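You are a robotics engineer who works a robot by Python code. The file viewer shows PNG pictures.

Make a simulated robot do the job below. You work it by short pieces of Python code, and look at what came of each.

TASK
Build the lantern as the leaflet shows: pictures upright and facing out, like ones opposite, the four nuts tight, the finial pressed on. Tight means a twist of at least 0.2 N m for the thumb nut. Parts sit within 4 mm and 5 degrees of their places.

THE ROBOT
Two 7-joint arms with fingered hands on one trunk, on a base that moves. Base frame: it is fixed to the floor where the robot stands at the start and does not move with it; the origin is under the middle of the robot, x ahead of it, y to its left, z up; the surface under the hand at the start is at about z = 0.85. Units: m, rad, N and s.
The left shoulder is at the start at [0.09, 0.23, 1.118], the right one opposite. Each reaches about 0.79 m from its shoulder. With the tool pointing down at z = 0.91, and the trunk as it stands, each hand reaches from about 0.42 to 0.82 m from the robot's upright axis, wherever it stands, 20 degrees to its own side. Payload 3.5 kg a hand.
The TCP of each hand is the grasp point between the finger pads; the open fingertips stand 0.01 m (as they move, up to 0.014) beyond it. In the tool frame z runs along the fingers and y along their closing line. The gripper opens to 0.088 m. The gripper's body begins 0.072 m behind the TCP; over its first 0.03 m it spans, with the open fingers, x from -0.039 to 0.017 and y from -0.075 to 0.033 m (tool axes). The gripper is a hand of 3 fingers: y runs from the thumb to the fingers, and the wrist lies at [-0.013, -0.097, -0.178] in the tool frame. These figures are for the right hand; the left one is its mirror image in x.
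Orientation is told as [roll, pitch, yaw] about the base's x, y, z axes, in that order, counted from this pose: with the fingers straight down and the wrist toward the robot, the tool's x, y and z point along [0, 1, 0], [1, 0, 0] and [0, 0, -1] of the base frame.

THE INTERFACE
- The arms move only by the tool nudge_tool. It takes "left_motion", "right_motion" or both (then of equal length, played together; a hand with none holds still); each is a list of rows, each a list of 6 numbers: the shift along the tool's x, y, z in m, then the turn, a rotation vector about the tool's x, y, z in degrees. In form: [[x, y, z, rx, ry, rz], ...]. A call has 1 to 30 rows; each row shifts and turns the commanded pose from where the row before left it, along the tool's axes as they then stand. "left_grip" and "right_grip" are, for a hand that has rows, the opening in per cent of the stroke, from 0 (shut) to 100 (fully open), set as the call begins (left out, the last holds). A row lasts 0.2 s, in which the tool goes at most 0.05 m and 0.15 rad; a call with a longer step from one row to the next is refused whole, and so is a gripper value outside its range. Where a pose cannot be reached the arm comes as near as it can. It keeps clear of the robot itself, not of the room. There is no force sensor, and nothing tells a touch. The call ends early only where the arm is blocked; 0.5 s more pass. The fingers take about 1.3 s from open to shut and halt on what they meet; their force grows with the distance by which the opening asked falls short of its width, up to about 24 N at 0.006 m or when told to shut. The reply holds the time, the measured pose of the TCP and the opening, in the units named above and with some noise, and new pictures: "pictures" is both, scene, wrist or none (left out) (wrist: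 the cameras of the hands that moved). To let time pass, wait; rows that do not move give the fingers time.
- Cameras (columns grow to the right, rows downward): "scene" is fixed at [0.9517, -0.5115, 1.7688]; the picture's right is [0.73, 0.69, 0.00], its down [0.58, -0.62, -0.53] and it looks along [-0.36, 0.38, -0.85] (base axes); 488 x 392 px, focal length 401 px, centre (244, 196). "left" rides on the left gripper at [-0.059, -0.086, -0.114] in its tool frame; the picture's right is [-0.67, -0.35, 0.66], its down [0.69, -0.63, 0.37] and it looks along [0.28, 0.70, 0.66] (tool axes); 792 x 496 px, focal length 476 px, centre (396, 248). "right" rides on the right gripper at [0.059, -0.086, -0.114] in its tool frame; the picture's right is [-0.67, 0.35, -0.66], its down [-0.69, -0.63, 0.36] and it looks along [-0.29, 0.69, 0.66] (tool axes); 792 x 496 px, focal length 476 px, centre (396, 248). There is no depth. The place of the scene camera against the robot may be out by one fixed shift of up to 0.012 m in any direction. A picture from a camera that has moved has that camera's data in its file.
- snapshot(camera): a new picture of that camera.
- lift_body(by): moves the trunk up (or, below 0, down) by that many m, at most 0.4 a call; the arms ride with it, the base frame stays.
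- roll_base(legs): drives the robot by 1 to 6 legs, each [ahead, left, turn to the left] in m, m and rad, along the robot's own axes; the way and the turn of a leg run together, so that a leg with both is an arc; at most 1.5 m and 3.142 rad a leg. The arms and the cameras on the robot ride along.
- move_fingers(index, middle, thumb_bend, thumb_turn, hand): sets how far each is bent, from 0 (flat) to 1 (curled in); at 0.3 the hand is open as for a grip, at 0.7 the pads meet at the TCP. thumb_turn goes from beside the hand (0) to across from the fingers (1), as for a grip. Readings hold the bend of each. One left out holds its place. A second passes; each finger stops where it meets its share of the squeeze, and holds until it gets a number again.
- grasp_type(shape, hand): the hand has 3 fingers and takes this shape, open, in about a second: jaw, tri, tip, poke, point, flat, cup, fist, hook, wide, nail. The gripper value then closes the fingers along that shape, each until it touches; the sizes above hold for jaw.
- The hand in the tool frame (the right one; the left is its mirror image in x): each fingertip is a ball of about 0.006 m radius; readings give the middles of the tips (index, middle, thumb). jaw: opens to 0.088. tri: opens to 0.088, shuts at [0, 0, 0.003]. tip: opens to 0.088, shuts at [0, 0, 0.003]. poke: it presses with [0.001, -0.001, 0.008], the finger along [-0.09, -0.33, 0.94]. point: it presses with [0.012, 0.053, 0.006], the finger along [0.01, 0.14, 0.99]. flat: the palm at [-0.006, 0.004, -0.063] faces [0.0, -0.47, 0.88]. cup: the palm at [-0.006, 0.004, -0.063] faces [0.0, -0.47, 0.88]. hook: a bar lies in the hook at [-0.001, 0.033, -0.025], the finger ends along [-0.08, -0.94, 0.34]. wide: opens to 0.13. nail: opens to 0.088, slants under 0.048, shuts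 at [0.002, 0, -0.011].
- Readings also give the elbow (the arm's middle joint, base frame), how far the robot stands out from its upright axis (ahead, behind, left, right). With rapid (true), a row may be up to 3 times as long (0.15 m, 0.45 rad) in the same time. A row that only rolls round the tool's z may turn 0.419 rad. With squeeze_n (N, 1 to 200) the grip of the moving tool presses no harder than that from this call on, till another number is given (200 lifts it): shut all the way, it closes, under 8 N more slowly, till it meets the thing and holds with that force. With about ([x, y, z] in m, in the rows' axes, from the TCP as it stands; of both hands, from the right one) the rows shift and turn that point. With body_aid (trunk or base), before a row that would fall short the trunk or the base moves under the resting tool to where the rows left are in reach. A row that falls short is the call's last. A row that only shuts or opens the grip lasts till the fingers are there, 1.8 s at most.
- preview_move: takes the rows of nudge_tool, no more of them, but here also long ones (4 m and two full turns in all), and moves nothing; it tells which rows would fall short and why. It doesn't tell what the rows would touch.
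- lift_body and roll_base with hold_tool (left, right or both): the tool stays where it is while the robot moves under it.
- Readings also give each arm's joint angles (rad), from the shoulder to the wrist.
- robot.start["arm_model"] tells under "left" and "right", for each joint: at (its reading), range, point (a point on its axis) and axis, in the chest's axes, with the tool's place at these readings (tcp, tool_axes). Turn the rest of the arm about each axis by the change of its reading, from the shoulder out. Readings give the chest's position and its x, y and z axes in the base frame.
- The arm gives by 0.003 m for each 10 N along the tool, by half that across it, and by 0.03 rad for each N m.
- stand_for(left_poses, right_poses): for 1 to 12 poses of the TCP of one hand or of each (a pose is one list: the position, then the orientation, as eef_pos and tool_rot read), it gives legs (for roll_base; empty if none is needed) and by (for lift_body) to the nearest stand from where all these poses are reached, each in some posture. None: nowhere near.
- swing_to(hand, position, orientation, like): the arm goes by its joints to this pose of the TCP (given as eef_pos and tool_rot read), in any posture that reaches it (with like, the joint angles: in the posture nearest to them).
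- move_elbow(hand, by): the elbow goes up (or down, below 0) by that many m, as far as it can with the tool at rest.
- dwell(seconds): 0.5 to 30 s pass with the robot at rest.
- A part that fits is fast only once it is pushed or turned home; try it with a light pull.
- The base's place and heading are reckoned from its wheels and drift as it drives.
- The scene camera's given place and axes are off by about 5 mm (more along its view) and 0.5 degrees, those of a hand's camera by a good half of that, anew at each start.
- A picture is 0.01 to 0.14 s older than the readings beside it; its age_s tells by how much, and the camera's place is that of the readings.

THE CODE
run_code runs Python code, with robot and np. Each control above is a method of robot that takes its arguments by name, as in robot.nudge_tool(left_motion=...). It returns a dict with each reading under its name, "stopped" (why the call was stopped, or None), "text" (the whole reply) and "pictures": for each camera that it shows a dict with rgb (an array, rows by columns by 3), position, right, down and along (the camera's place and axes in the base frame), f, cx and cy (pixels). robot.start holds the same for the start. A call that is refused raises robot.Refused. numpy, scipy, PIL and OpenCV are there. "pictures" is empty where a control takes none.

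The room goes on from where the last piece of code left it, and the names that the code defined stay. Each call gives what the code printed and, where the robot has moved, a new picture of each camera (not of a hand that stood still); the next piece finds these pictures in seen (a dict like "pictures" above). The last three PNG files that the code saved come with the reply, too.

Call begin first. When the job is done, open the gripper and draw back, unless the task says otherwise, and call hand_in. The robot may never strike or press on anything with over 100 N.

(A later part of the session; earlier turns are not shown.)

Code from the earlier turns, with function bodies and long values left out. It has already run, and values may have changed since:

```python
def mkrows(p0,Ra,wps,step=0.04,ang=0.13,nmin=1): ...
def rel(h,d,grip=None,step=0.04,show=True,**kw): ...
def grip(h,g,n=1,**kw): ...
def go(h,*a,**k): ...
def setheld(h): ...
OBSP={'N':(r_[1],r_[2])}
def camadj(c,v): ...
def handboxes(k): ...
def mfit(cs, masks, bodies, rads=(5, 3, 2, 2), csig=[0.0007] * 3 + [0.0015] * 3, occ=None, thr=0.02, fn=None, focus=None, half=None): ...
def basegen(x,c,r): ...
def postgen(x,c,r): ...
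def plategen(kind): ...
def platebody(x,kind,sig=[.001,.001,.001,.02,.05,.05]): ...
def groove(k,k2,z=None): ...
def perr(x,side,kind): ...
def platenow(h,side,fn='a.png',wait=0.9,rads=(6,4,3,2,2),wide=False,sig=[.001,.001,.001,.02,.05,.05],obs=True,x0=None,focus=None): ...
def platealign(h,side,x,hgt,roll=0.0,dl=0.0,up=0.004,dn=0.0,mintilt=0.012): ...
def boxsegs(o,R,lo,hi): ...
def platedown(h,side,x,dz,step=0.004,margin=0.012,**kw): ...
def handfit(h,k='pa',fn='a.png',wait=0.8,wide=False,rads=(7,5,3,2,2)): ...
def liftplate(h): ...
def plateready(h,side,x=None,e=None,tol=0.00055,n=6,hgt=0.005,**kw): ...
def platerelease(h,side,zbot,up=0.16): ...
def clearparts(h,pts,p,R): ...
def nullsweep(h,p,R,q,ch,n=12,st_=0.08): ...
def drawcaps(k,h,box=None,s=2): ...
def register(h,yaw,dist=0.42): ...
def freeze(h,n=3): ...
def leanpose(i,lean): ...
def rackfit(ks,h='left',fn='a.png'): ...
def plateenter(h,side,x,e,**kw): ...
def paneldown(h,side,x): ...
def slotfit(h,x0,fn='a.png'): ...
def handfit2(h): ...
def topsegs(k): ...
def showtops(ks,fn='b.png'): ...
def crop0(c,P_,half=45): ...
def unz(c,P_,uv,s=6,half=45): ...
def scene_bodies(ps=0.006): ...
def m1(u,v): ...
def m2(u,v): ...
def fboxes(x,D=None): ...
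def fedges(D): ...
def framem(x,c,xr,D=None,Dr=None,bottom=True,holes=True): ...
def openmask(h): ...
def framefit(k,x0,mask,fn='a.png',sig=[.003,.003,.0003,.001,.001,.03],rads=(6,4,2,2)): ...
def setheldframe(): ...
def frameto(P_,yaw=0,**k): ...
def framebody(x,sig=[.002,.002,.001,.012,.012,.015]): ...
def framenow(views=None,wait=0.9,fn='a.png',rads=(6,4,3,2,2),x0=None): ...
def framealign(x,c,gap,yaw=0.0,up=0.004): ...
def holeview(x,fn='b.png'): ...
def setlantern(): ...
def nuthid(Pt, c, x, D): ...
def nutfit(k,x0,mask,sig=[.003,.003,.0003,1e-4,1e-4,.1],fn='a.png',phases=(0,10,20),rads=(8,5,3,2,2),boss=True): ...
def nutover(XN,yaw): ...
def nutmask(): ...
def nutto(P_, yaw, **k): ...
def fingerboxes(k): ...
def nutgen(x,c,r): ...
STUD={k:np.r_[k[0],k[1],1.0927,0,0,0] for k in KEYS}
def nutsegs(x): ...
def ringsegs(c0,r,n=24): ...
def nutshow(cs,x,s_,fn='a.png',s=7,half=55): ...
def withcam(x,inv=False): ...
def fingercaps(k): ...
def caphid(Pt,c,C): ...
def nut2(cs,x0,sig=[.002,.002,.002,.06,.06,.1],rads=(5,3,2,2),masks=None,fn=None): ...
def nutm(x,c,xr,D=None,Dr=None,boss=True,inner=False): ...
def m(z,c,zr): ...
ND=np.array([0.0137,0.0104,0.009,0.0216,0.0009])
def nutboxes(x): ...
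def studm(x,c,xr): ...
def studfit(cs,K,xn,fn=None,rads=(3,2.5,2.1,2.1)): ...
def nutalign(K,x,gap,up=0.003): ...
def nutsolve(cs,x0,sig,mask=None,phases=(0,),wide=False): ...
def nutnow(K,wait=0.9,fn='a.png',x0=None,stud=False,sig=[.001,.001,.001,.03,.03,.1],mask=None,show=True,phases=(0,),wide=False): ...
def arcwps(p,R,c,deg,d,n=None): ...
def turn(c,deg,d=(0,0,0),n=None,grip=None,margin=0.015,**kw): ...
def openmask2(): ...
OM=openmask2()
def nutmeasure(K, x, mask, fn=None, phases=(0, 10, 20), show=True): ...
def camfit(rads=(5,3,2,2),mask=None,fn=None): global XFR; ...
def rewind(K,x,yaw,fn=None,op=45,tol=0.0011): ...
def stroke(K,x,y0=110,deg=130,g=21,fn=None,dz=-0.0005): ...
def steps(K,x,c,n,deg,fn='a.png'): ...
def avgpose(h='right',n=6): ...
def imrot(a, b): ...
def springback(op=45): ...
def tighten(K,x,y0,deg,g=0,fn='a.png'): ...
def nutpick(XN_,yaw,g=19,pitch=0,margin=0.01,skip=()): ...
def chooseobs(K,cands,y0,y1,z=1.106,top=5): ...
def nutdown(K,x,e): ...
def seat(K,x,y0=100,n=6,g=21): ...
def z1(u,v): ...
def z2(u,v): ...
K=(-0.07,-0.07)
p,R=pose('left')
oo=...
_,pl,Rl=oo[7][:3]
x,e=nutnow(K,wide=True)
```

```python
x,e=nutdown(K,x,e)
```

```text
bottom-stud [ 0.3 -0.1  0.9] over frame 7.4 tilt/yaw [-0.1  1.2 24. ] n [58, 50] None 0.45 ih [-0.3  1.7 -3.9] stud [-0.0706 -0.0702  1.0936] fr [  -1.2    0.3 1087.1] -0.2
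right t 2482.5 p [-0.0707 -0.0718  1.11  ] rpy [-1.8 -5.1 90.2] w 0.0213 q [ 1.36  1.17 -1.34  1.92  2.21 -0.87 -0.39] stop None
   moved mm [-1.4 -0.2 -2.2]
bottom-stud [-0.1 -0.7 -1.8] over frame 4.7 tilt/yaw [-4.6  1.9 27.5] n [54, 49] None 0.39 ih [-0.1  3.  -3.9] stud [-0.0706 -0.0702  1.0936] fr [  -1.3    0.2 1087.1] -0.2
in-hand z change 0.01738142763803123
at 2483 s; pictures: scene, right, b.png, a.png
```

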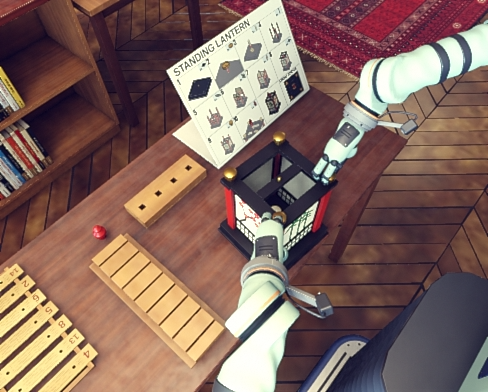

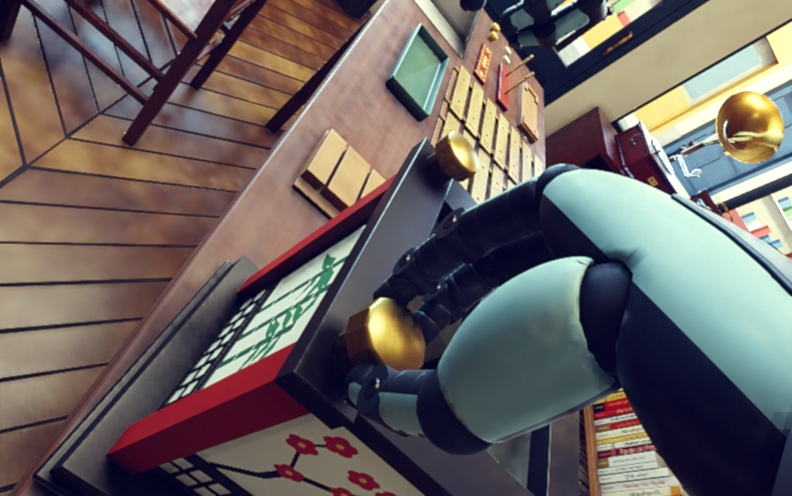

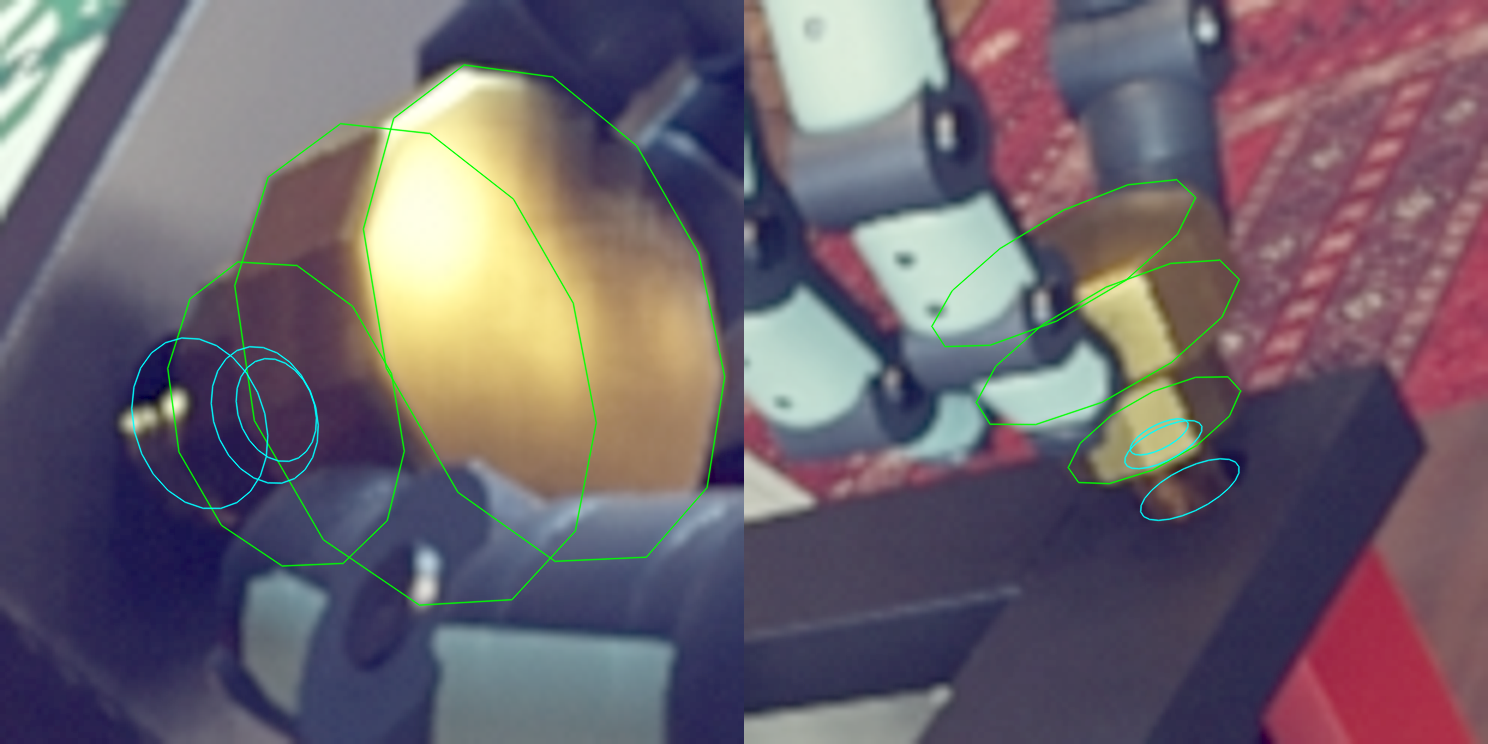

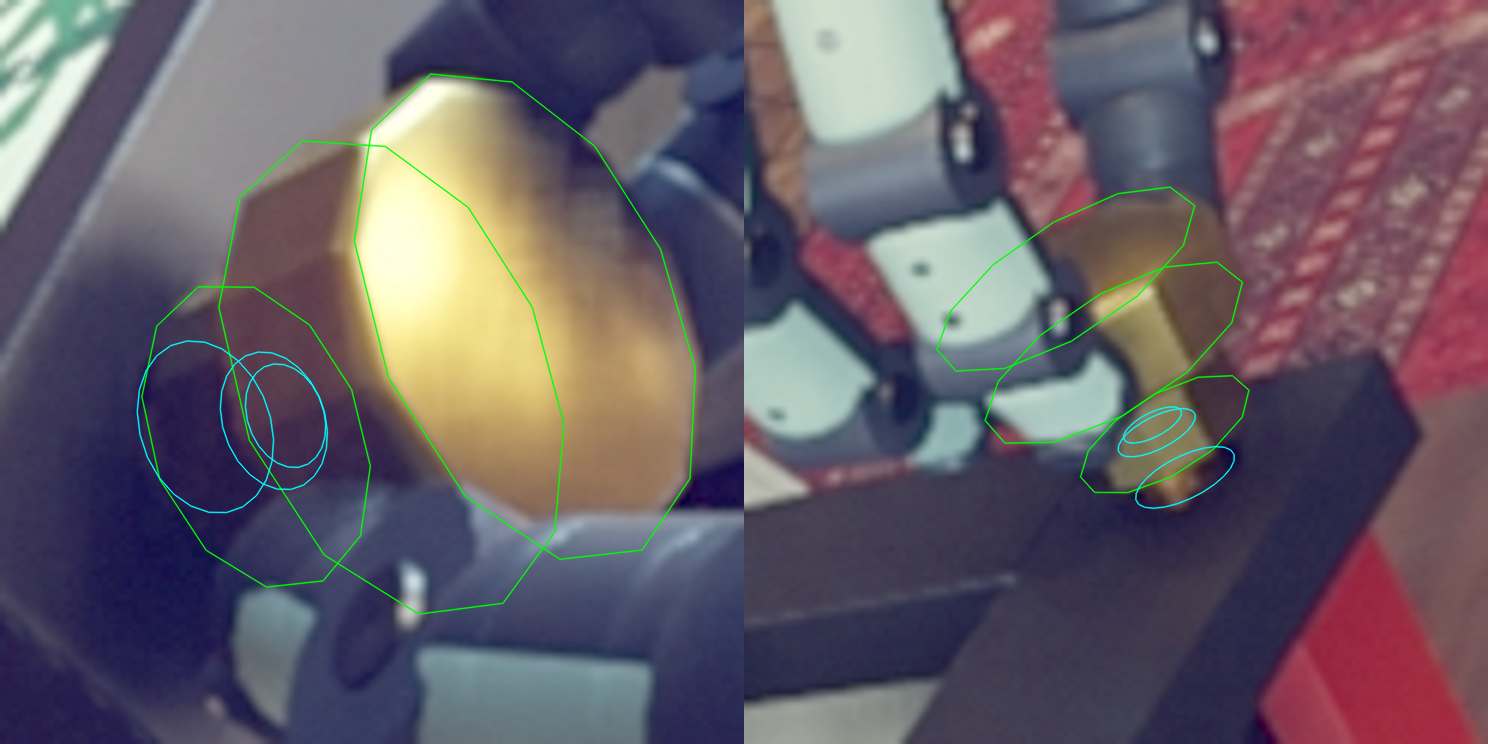

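```python
rel('right',[-0.0003,-0.001,0],step=0.0005);x,e=nutnow(K,wide=True)
```

```text
right t 2484.3 p [-0.0711 -0.0727  1.1092] rpy [-1.8 -5.1 90.2] w 0.0211 q [ 1.36  1.17 -1.34  1.92  2.21 -0.87 -0.4 ] stop None
   moved mm [-0.3 -1.  -0.8]
bottom-stud [-1.4 -1.1 -1.8] over frame 4.7 tilt/yaw [-3.2  1.  26.7] n [52, 50] None 0.33 ih [ 0.6  2.8 -4.2] stud [-0.0706 -0.0702  1.0936] fr [  -1.3    0.3 1087.1] -0.1
at 2485 s; pictures: scene, a.png
```

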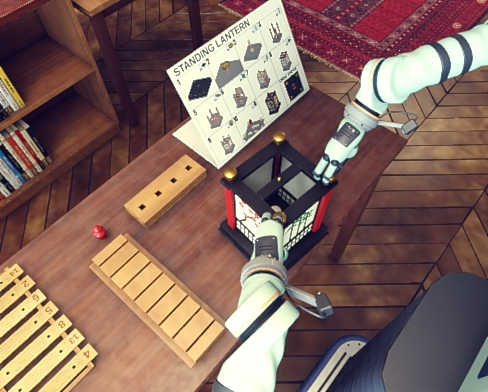

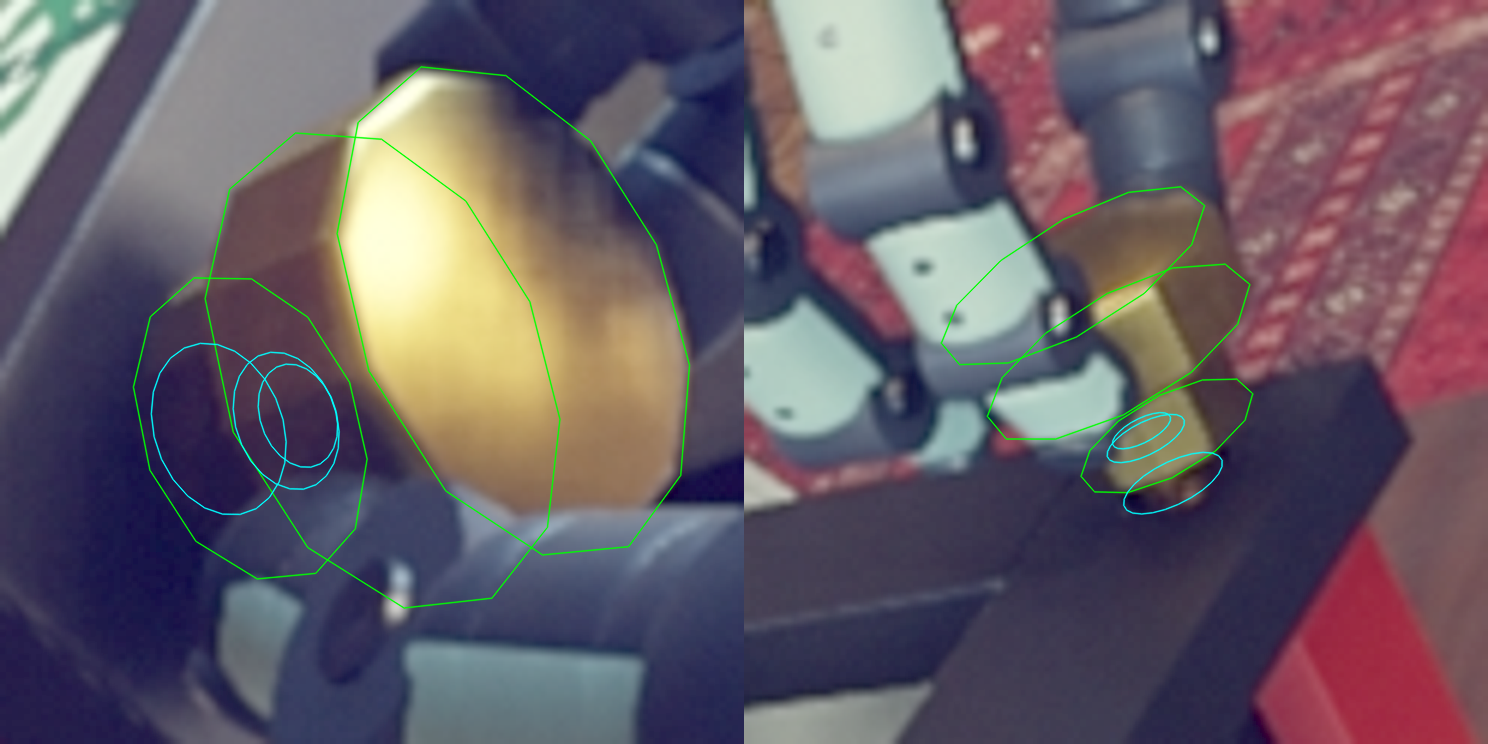

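```python
c=withcam(x,True)[:3];print(c)
turn(c,-110,[0.0004,0,-0.0008])
x,e=nutnow(K,wide=True,phases=(0,10,20))
```

```text
[-0.0722 -0.0704  1.1136]
  turned; pos err [0.1 2.4 1.7] rot err [ 0.03 -0.07 -0.24] yaw -20.1 (0.084, 'cam', 'other') w 0.0211
bottom-stud [-2.2  1.  -2.1] over frame 4.4 tilt/yaw [ -0.3  -0.7 -55.7] n [61, 71] None 0.32 ih [ 1.2  1.5 -4.2] stud [-0.0706 -0.0702  1.0936] fr [  -1.3    0.9 1087.1] 0.1
at 2491 s; pictures: scene, right, a.png
```

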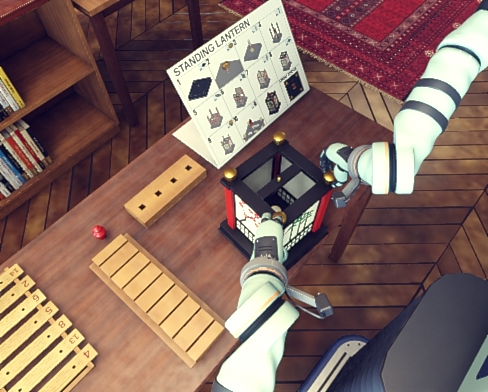

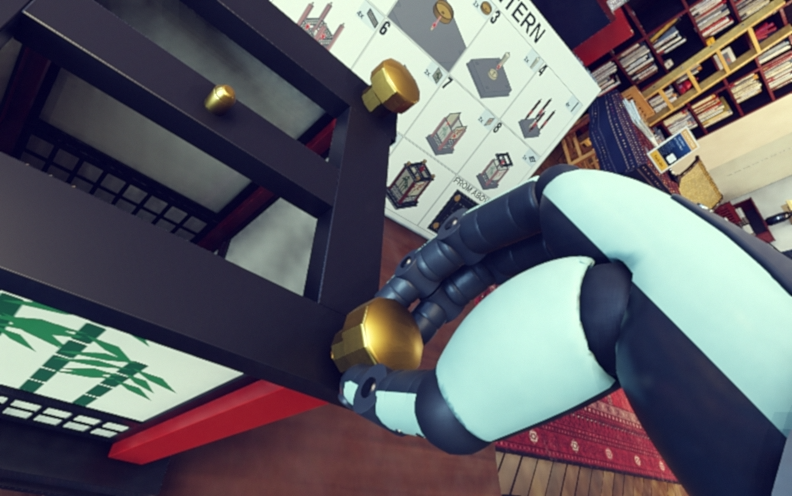

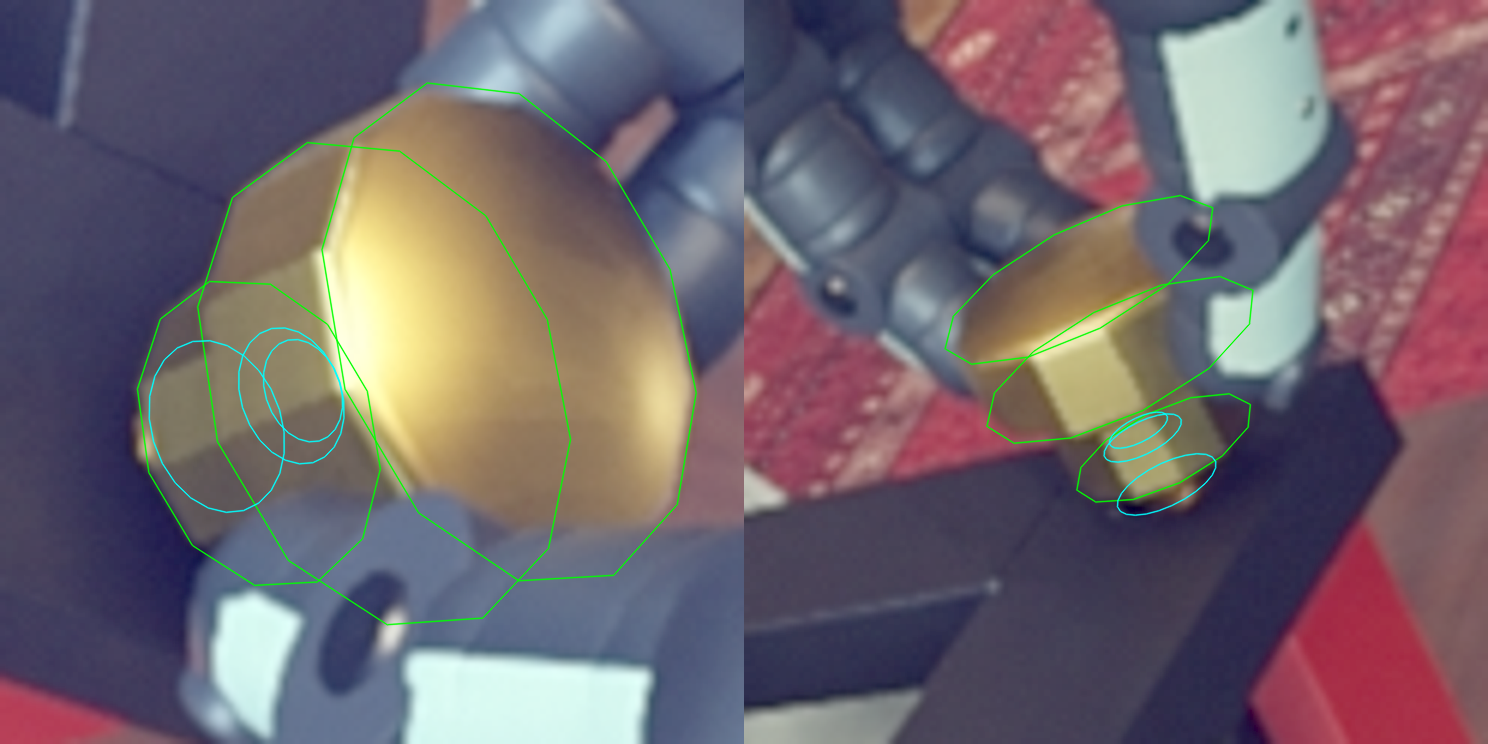

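```python
grip('right',30,n=2);grip('right',45,n=2)
x,e=nutmeasure(K,x,OM,fn='a.png')
```

```text
right t 2492.0 p [-0.0747 -0.0686  1.1096] rpy [ -1.7  -5.2 -20.1] w 0.0261 q [ 1.8   0.79 -1.7   2.15  1.73 -1.97  2.88] stop None
right t 2493.0 p [-0.0748 -0.0686  1.1097] rpy [ -1.7  -5.2 -20.1] w 0.04 q [ 1.8   0.79 -1.7   2.15  1.73 -1.97  2.88] stop None
bottom-stud [-1.3  0.4 -2. ] over frame 4.5 tilt/yaw [ -0.6  -0.3 -55.2] n [88, 98] None 0.31 ih [ 0.9  2.9 -4.2] stud [-0.0706 -0.0702  1.0936] fr [  -1.     0.7 1087.1] 0.3
at 2494 s; pictures: scene, right, a.png
```

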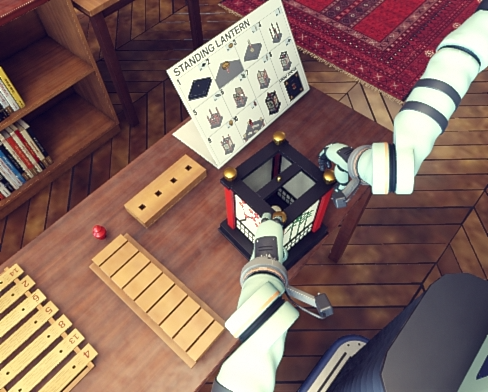

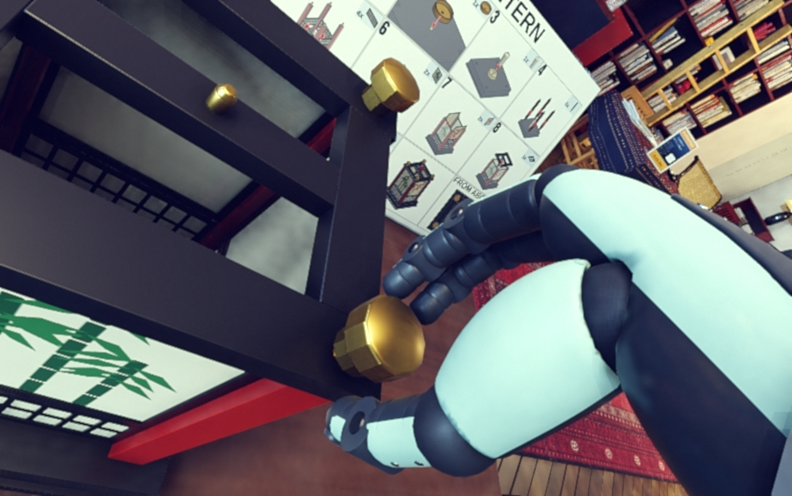

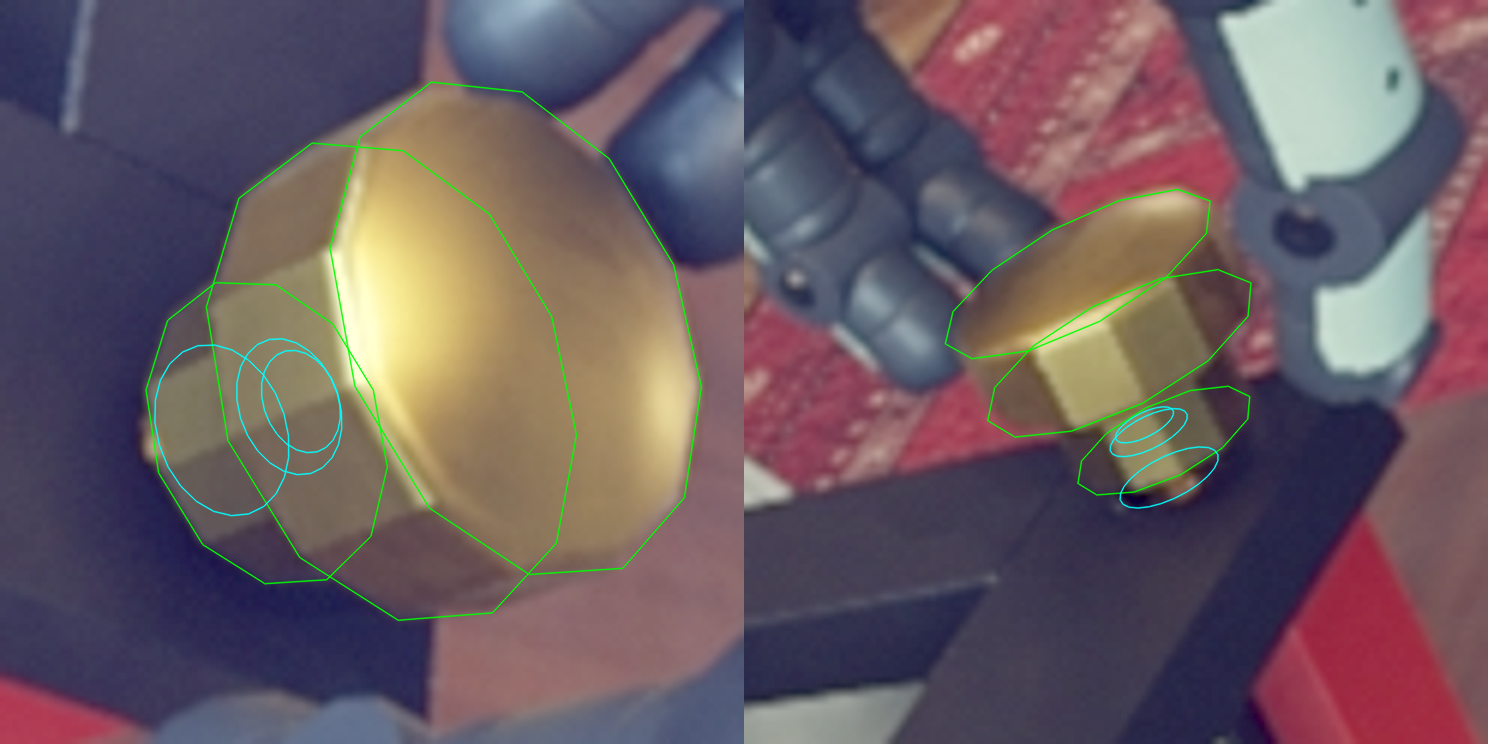

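```python
for i in range(3):
    x,slip,gap=stroke(K,x,y0=120,deg=130,fn='a.png' if i==2 else None)
    if abs(slip)>9 or gap<0.0006: break
```

```text
centred [ 1.3 -2.  -1.9] tries 3
  turned; pos err [ 0.7  1.5 -0.3] rot err [ 0.22 -0.1  -0.36] yaw -10.3 (0.103, 'cam', 'other') w 0.0197
bottom-stud [ 0.2 -0.6 -2.3] over frame 4.2 tilt/yaw [ 0.   0.1 29.8] n [66, 102] None 0.35 ih [-1.7  0.  -3.8] stud [-0.0706 -0.0702  1.0936] fr [  -1.2    0.5 1087.1] 0.2
== stroke: slip mod 30 5.0  dz -0.25  gap 4.20 cam [ 0.5  0.1 -0.2 -0.8  2.5  0.4 -1.   0.3 -0.1  0.2  0.6  0.1]
  centred [0.3 0.2 0.1] tries 3
  turned; pos err [-0.7 -0.2  0.4] rot err [-0.21 -0.2  -0.19] yaw -9.8 (0.104, 'cam', 'other') w 0.0215
bottom-stud [-0.5 -0.9 -2.9] over frame 3.6 tilt/yaw [-0.2 -0.1 24. ] n [69, 103] None 0.34 ih [-1.7  1.1 -2.3] stud [-0.0706 -0.0702  1.0936] fr [  -1.2    0.6 1087.1] 0.2
== stroke: slip mod 30 4.2  dz -0.59  gap 3.61 cam [ 1.   0.4 -0.5 -0.8  2.   0.6 -1.4  0.4  0.2  0.6  0.2  0.6]
  centred [ 0.3 -0.3 -0.6] tries 2
  turned; pos err [1.1 0.2 2. ] rot err [-0.19 -0.08  0.21] yaw -9.9 (0.102, 'cam', 'other') w 0.0209
bottom-stud [ 0.8 -1.  -3.3] over frame 3.2 tilt/yaw [-0.1  0.4 22.6] n [61, 89] None 0.32 ih [-3.   0.5 -2.5] stud [-0.0706 -0.0702  1.0936] fr [  -1.3    0.6 1087.1] 0.2
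== stroke: slip mod 30 8.6  dz -0.42  gap 3.19 cam [ 0.4 -0.2 -0.8 -2.4  1.7 -0.1 -0.8  0.2  1.   0.3  0.   0.6]
at 2546 s; pictures: scene, right, a.png
```

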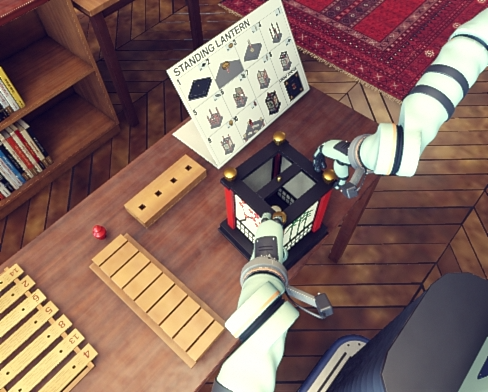

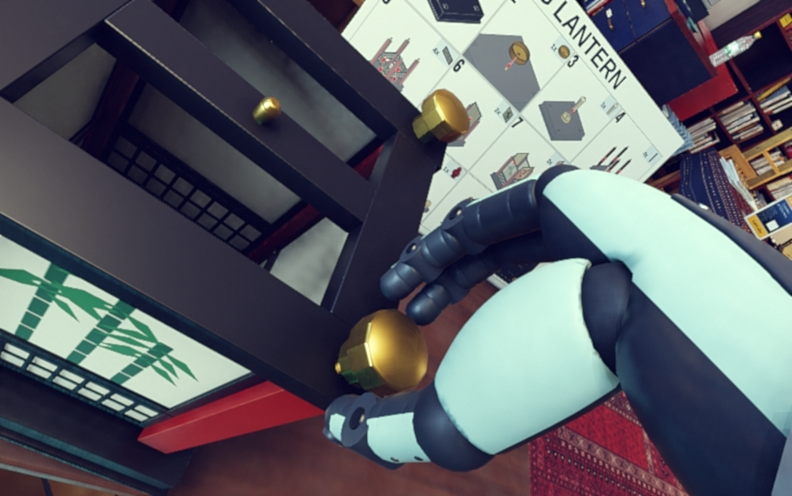

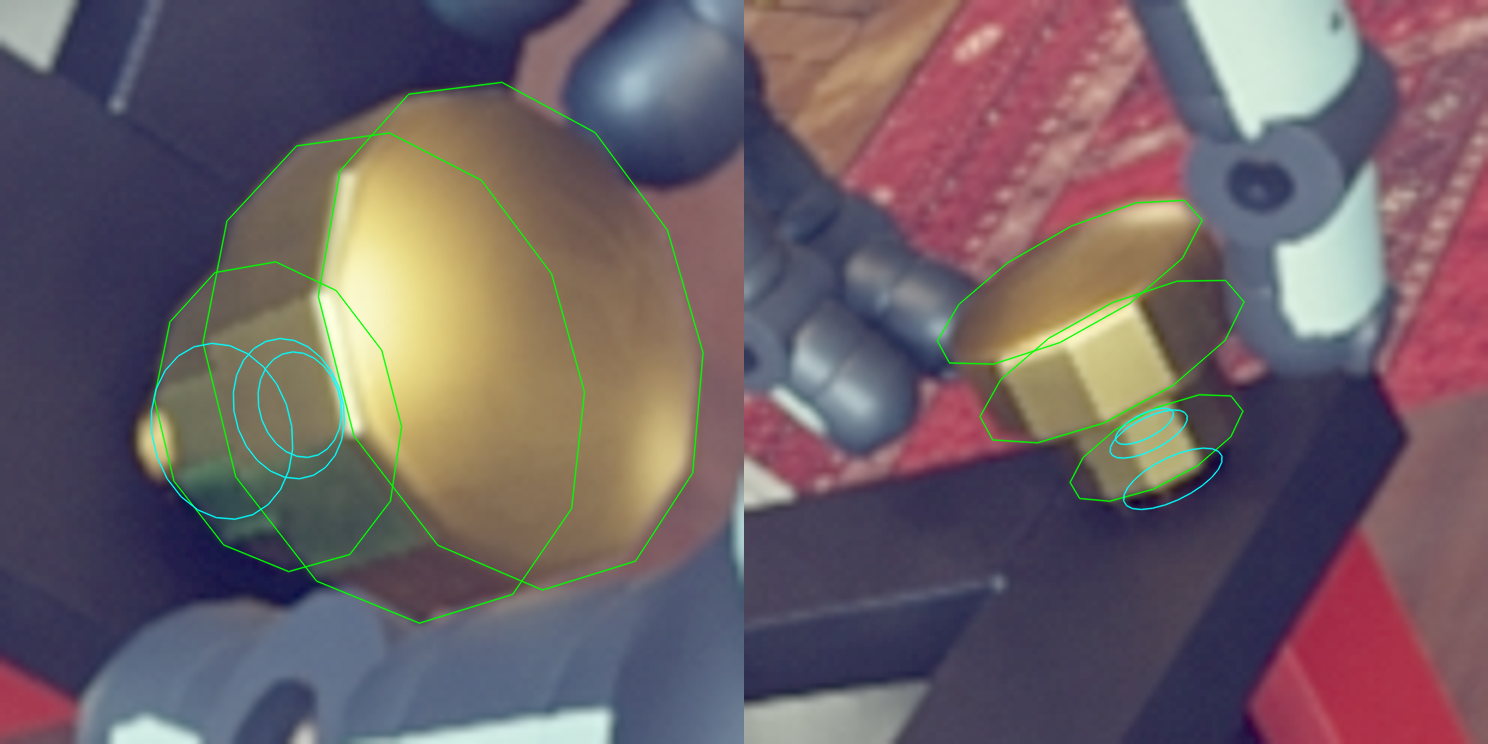

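```python
for i in range(7):
    z0=x[2];x,slip,gap=stroke(K,x,y0=115,deg=130,fn='a.png')
    if z0-x[2]<0.0001 or gap<0.00055: break
```

```text
centred [-0.1  0.3 -0.5] tries 2
  turned; pos err [ 1.2 -1.4  0.8] rot err [-0.18 -0.01 -0.01] yaw -15.1 (0.093, 'cam', 'other') w 0.0198
bottom-stud [ 1.1 -0.9 -4. ] over frame 2.5 tilt/yaw [-0.   0.1 17.4] n [66, 83] None 0.32 ih [-2.2 -1.  -2.6] stud [-0.0706 -0.0702  1.0936] fr [  -1.7    0.8 1087.1] 0.2
== stroke: slip mod 30 4.8  dz -0.66  gap 2.53 cam [ 1.   0.6 -0.9 -0.6  1.1  0.6 -1.1  0.3  0.1  0.4 -0.3  0.8]
  centred [-0.5  0.3 -1.1] tries 1
  turned; pos err [1.2 1.1 3.5] rot err [-0.04  0.31 -0.02] yaw -15.2 (0.089, 'cam', 'other') w 0.02
bottom-stud [ 1.3 -1.  -4.4] over frame 2.1 tilt/yaw [ 0.   0.1 46. ] n [55, 71] None 0.29 ih [-5.1 -1.5 -2.4] stud [-0.0706 -0.0702  1.0936] fr [  -1.5    0.9 1087.1] 0.2
== stroke: slip mod 30 8.6  dz -0.47  gap 2.06 cam [ 0.2 -0.3 -1.5 -0.8  1.2  0.4 -1.1  0.7  0.5  0.1 -0.1  0.7]
  centred [-0.6 -0.3 -0.2] tries 3
  turned; pos err [-0.2  1.   1.6] rot err [-0.06 -0.22 -0.13] yaw -15.0 (0.09, 'cam', 'other') w 0.0202
bottom-stud [ 0.7 -0.3 -4. ] over frame 2.5 tilt/yaw [-0.1  0.3 13.5] n [60, 76] None 0.38 ih [-3.6 -1.1 -2.6] stud [-0.0706 -0.0702  1.0936] fr [  -0.8    0.3 1087.1] 0.3
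== stroke: slip mod 30 7.5  dz 0.45  gap 2.52 cam [ 0.8  0.3 -0.2 -2.1 -1.2 -0.6 -0.8 -0.1  1.1  1.4  0.4  1.2]
at 2593 s; pictures: scene, right, a.png
```

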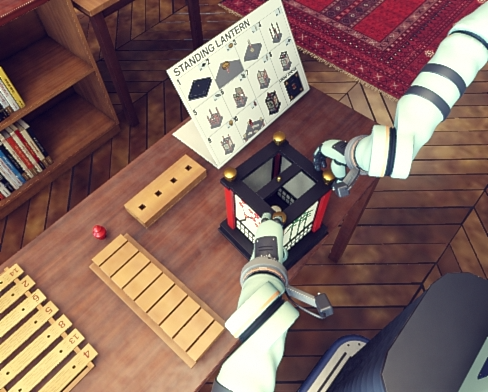

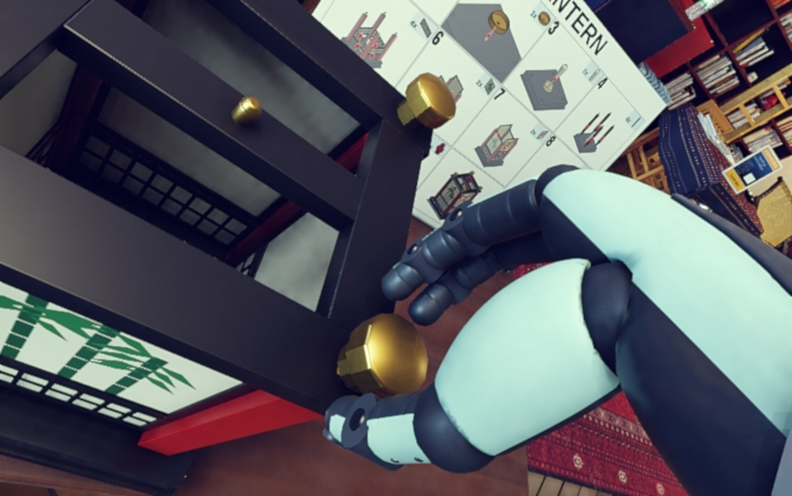

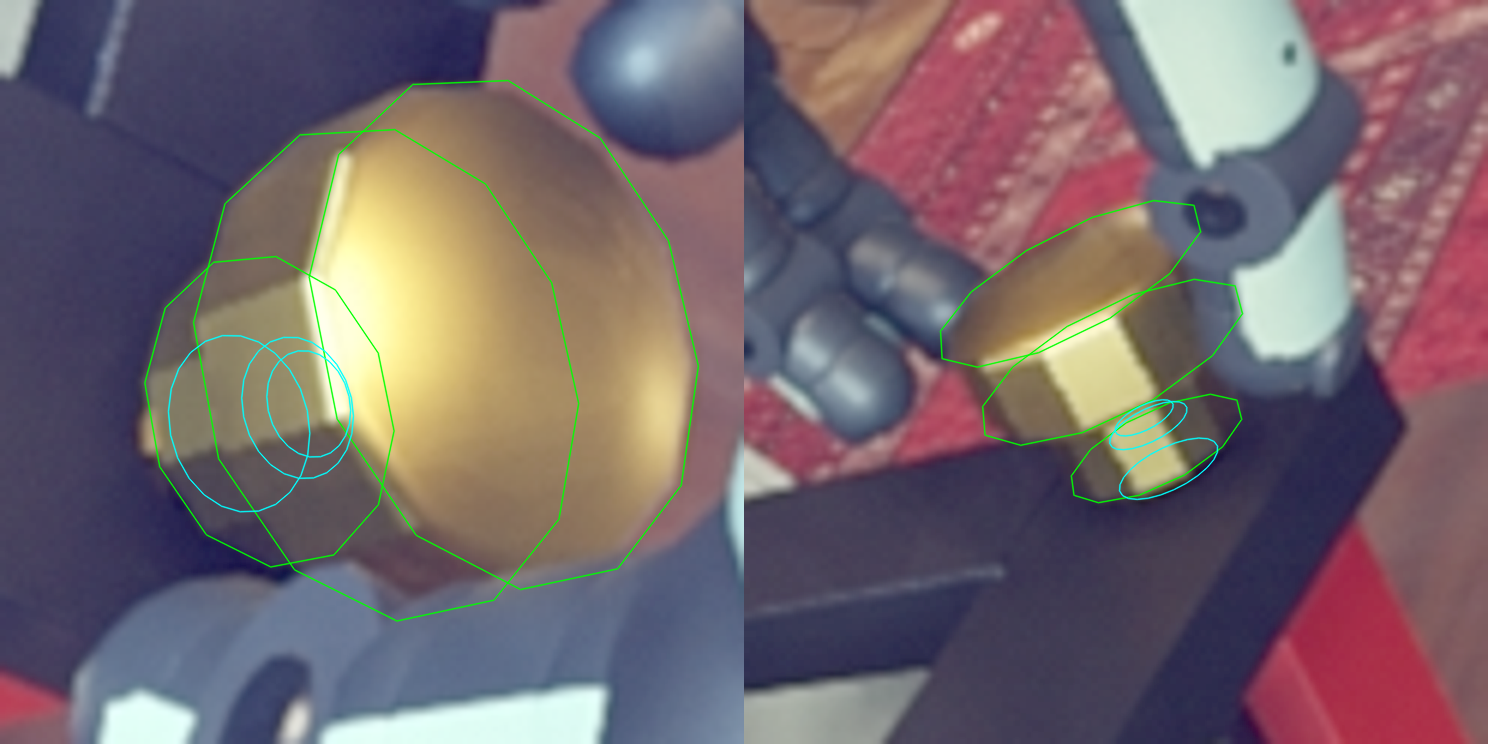

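```python
for i in range(3):
    x,slip,gap=stroke(K,x,y0=120,deg=130,fn='a.png')
    if gap<0.00055: break
```

```text
centred [-0.5 -0.6  1.2] tries 1
  turned; pos err [ 0.5 -0.9  1.2] rot err [-0.01 -0.06  0.1 ] yaw -9.9 (0.101, 'cam', 'other') w 0.0209
bottom-stud [ 1.6 -0.3 -5.2] over frame 1.3 tilt/yaw [-0.2  0.4 35.1] n [66, 91] None 0.27 ih [-1.9 -1.4 -1.6] stud [-0.0706 -0.0702  1.0936] fr [  -1.5    0.9 1087.1] 0.3
== stroke: slip mod 30 1.6  dz -1.25  gap 1.26 cam [ 0.7 -0.1 -0.6  0.1  0.2  1.  -1.2  1.   0.  -0.3 -0.7  0.3]
  centred [-2.4  1.4  1.9] tries 3
  turned; pos err [ 0.9 -0.6  0.1] rot err [-0.4   0.02 -0.01] yaw -10.3 (0.097, 'cam', 'other') w 0.0194
bottom-stud [ 0.7  1.3 -5.2] over frame 1.3 tilt/yaw [-0.2  0.1 58.6] n [53, 84] None 0.27 ih [-5.  -0.3 -1.3] stud [-0.0706 -0.0702  1.0936] fr [  -0.8    0.4 1087.1] 0.4
== stroke: slip mod 30 3.5  dz 0.01  gap 1.27 cam [ 0.5  0.1 -0.4 -1.2  1.8  0.8 -0.8  0.5  0.2  0.8 -0.3  0.6]
  centred [-0.2  0.3  0.1] tries 1
  turned; pos err [0.8 0.7 0.5] rot err [-0.39  0.13  0.15] yaw -9.9 (0.1, 'cam', 'other') w 0.0194
bottom-stud [ 0.8  0.6 -5.7] over frame 0.8 tilt/yaw [-0.1  0.  24.8] n [63, 89] None 0.27 ih [-4.2  0.3 -1.6] stud [-0.0706 -0.0702  1.0936] fr [  -1.2    0.8 1087.1] 0.5
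== stroke: slip mod 30 6.2  dz -0.50  gap 0.78 cam [ 0.7 -0.1  0.2 -0.7  0.7  0.3 -0.8  0.5  0.8 -0.3 -0.2  0.7]
at 2642 s; pictures: scene, right, a.png
```

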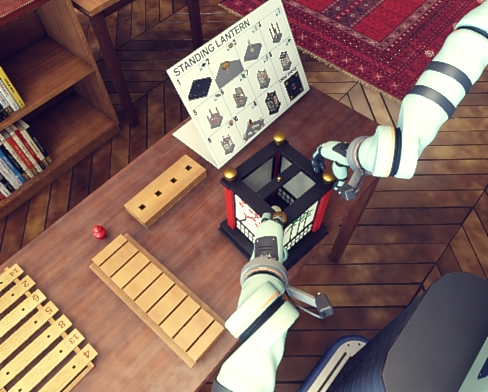

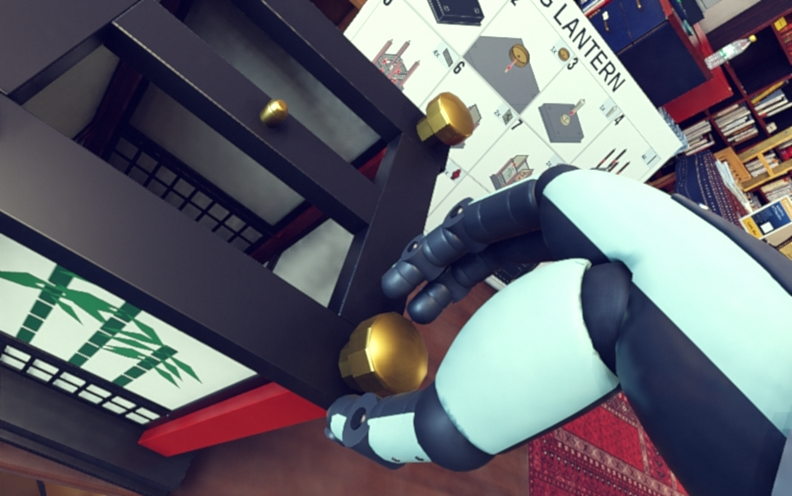

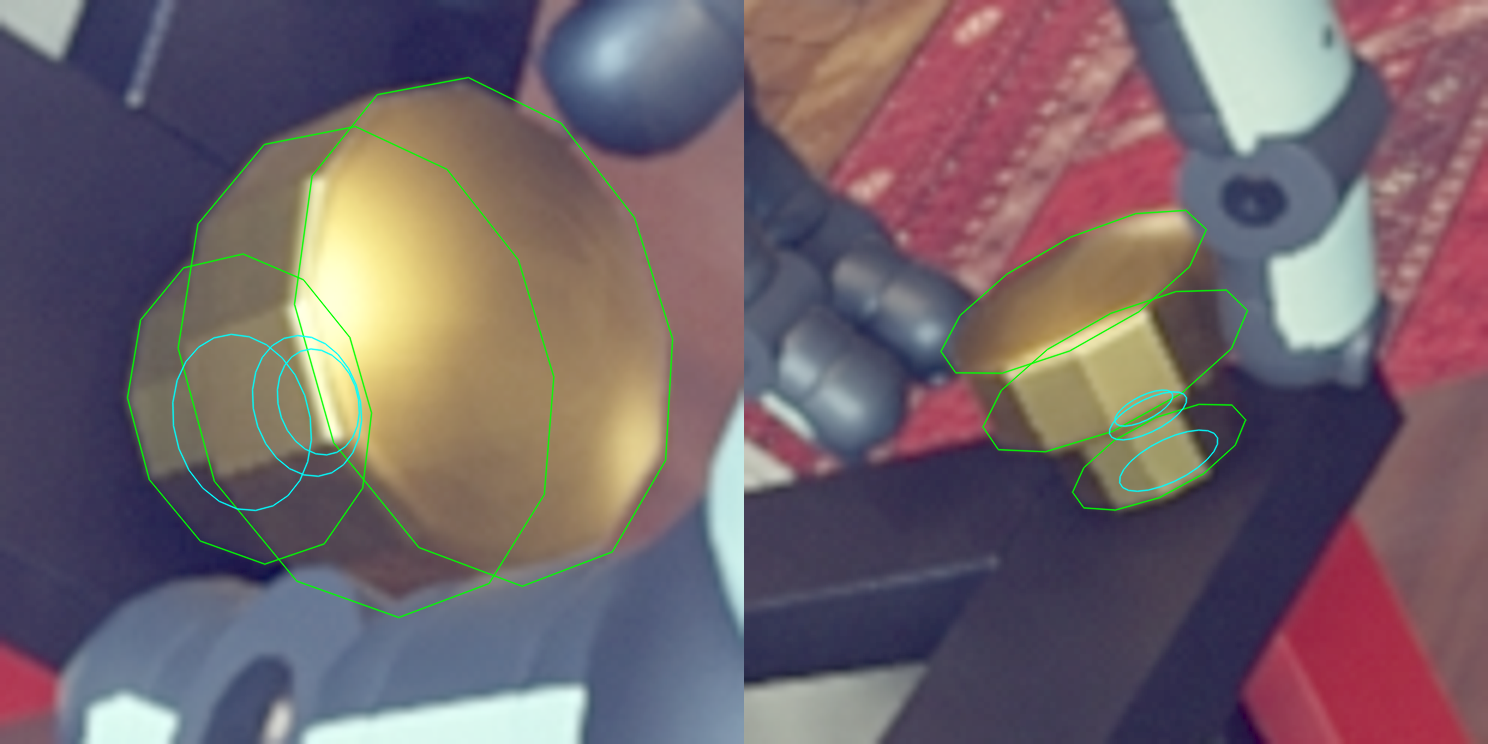

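```python
for i in range(3):
    x,hit=seat(K,x,y0=115)
    if hit: break
```

```text
centred [-0.5  0.2 -1.2] tries 2
  turned; pos err [-1.6  0.4 -1.5] rot err [-0.06 -0.    0.06] yaw 94.8 (0.107, 'cuff', 'lantern') w 0.0203
   lag 4.8 ph 10.5 ih [-2.8 -0.6 -3.8]
  turned; pos err [0.6 0.9 0.3] rot err [-0.13 -0.03 -0.11] yaw 74.8 (0.105, 'cuff', 'lantern') w 0.0208
   lag 1.0 ph 21.5 ih [-2.5 -1.7 -4.3]
  turned; pos err [ 2.6 -0.1  0.2] rot err [ 0.51 -0.08 -0.28] yaw 54.7 (0.105, 'cuff', 'lantern') w 0.0204
   lag -1.8 ph 29.8 ih [-2.5 -1.7 -3.5]
  turned; pos err [-2.5  0.9 -1.4] rot err [-0.33 -0.23  0.17] yaw 35.0 (0.104, 'cuff', 'lantern') w 0.0197
   lag 2.9 ph 12.7 ih [-2.6 -1.8 -3.6]
  turned; pos err [-0.4 -0.9  1.1] rot err [-0.    0.24 -0.4 ] yaw 14.8 (0.104, 'cuff', 'lantern') w 0.0189
   lag 0.8 ph 23.5 ih [-2.8 -1.4 -3.3]
  turned; pos err [ 0.6 -0.8 -0.7] rot err [0.3  0.15 0.22] yaw -4.9 (0.105, 'cuff', 'lantern') w 0.0191
   lag 1.6 ph 5.1 ih [-2.4 -2.1 -3.4]
bottom-stud [ 1.2  0.  -6.5] over frame -0.0 tilt/yaw [-0.2  0.5 34.4] n [59, 88] None 0.25 ih [-2.8 -2.  -2.8] stud [-0.0706 -0.0702  1.0936] fr [  -1.6    1.  1087.1] 0.3
== turned 111 still free
  centred [ 0.1 -0.1 -0.7] tries 1
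  turned; pos err [ 0.3  0.2 -0.3] rot err [-0.35  0.03  0.06] yaw 94.9 (0.106, 'cuff', 'lantern') w 0.0206
   lag 3.8 ph 18.9 ih [-2.7  0.1 -2.7]
  turned; pos err [-0.   1.1  0.1] rot err [-0.08  0.14  0.12] yaw 75.1 (0.105, 'cuff', 'lantern') w 0.0194
   lag -0.4 ph 28.5 ih [-2.  -0.5 -3.1]
  turned; pos err [ 0.4 -1.3  0.1] rot err [ 0.15 -0.38 -0.34] yaw 54.8 (0.105, 'cuff', 'lantern') w 0.0203
   lag -0.4 ph 8.1 ih [-2.1 -1.3 -3.3]
  turned; pos err [ 0.9 -0.4  0.1] rot err [-0.03  0.54  0.23] yaw 35.1 (0.105, 'cuff', 'lantern') w 0.0206
   lag 2.1 ph 20.2 ih [-2.4 -0.6 -2.9]
  turned; pos err [-0.8  0.9  1.2] rot err [-0.02 -0.36 -0.23] yaw 14.9 (0.105, 'cuff', 'lantern') w 0.0201
   lag 1.7 ph 1.9 ih [-2.  -0.4 -2.1]
  turned; pos err [-0.5  2.1 -1.8] rot err [-0.1   0.18 -0.18] yaw -5.2 (0.106, 'cuff', 'lantern') w 0.0214
   lag 5.7 ph 17.5 ih [-3.  -0.8 -2.8]
bottom-stud [ 1.5 -0.  -6.9] over frame -0.4 tilt/yaw [-0.4  0.1 16. ] n [73, 100] None 0.34 ih [-1.5 -1.3 -2.9] stud [-0.0706 -0.0702  1.0936] fr [  -1.7    1.  1087.1] 0.2
== turned 108 still free
  centred [ 0.  -0.   0.6] tries 2
  turned; pos err [0.3 0.1 0.1] rot err [-0.16 -0.19  0.06] yaw 95.3 (0.106, 'cuff', 'lantern') w 0.0199
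   lag 19.1 ph 14.6 ih [-3.8 -0.3 -2.5]
bottom-stud [ 1.1  0.2 -6.5] over frame -0.0 tilt/yaw [-0.2  0.8 75.4] n [58, 67] None 0.28 ih [-2.3  0.8 -2.4] stud [-0.0706 -0.0702  1.0936] fr [  -1.1    0.3 1087.1] 0.1
== turned 1 seated
at 2701 s; pictures: scene, right, a.png
```

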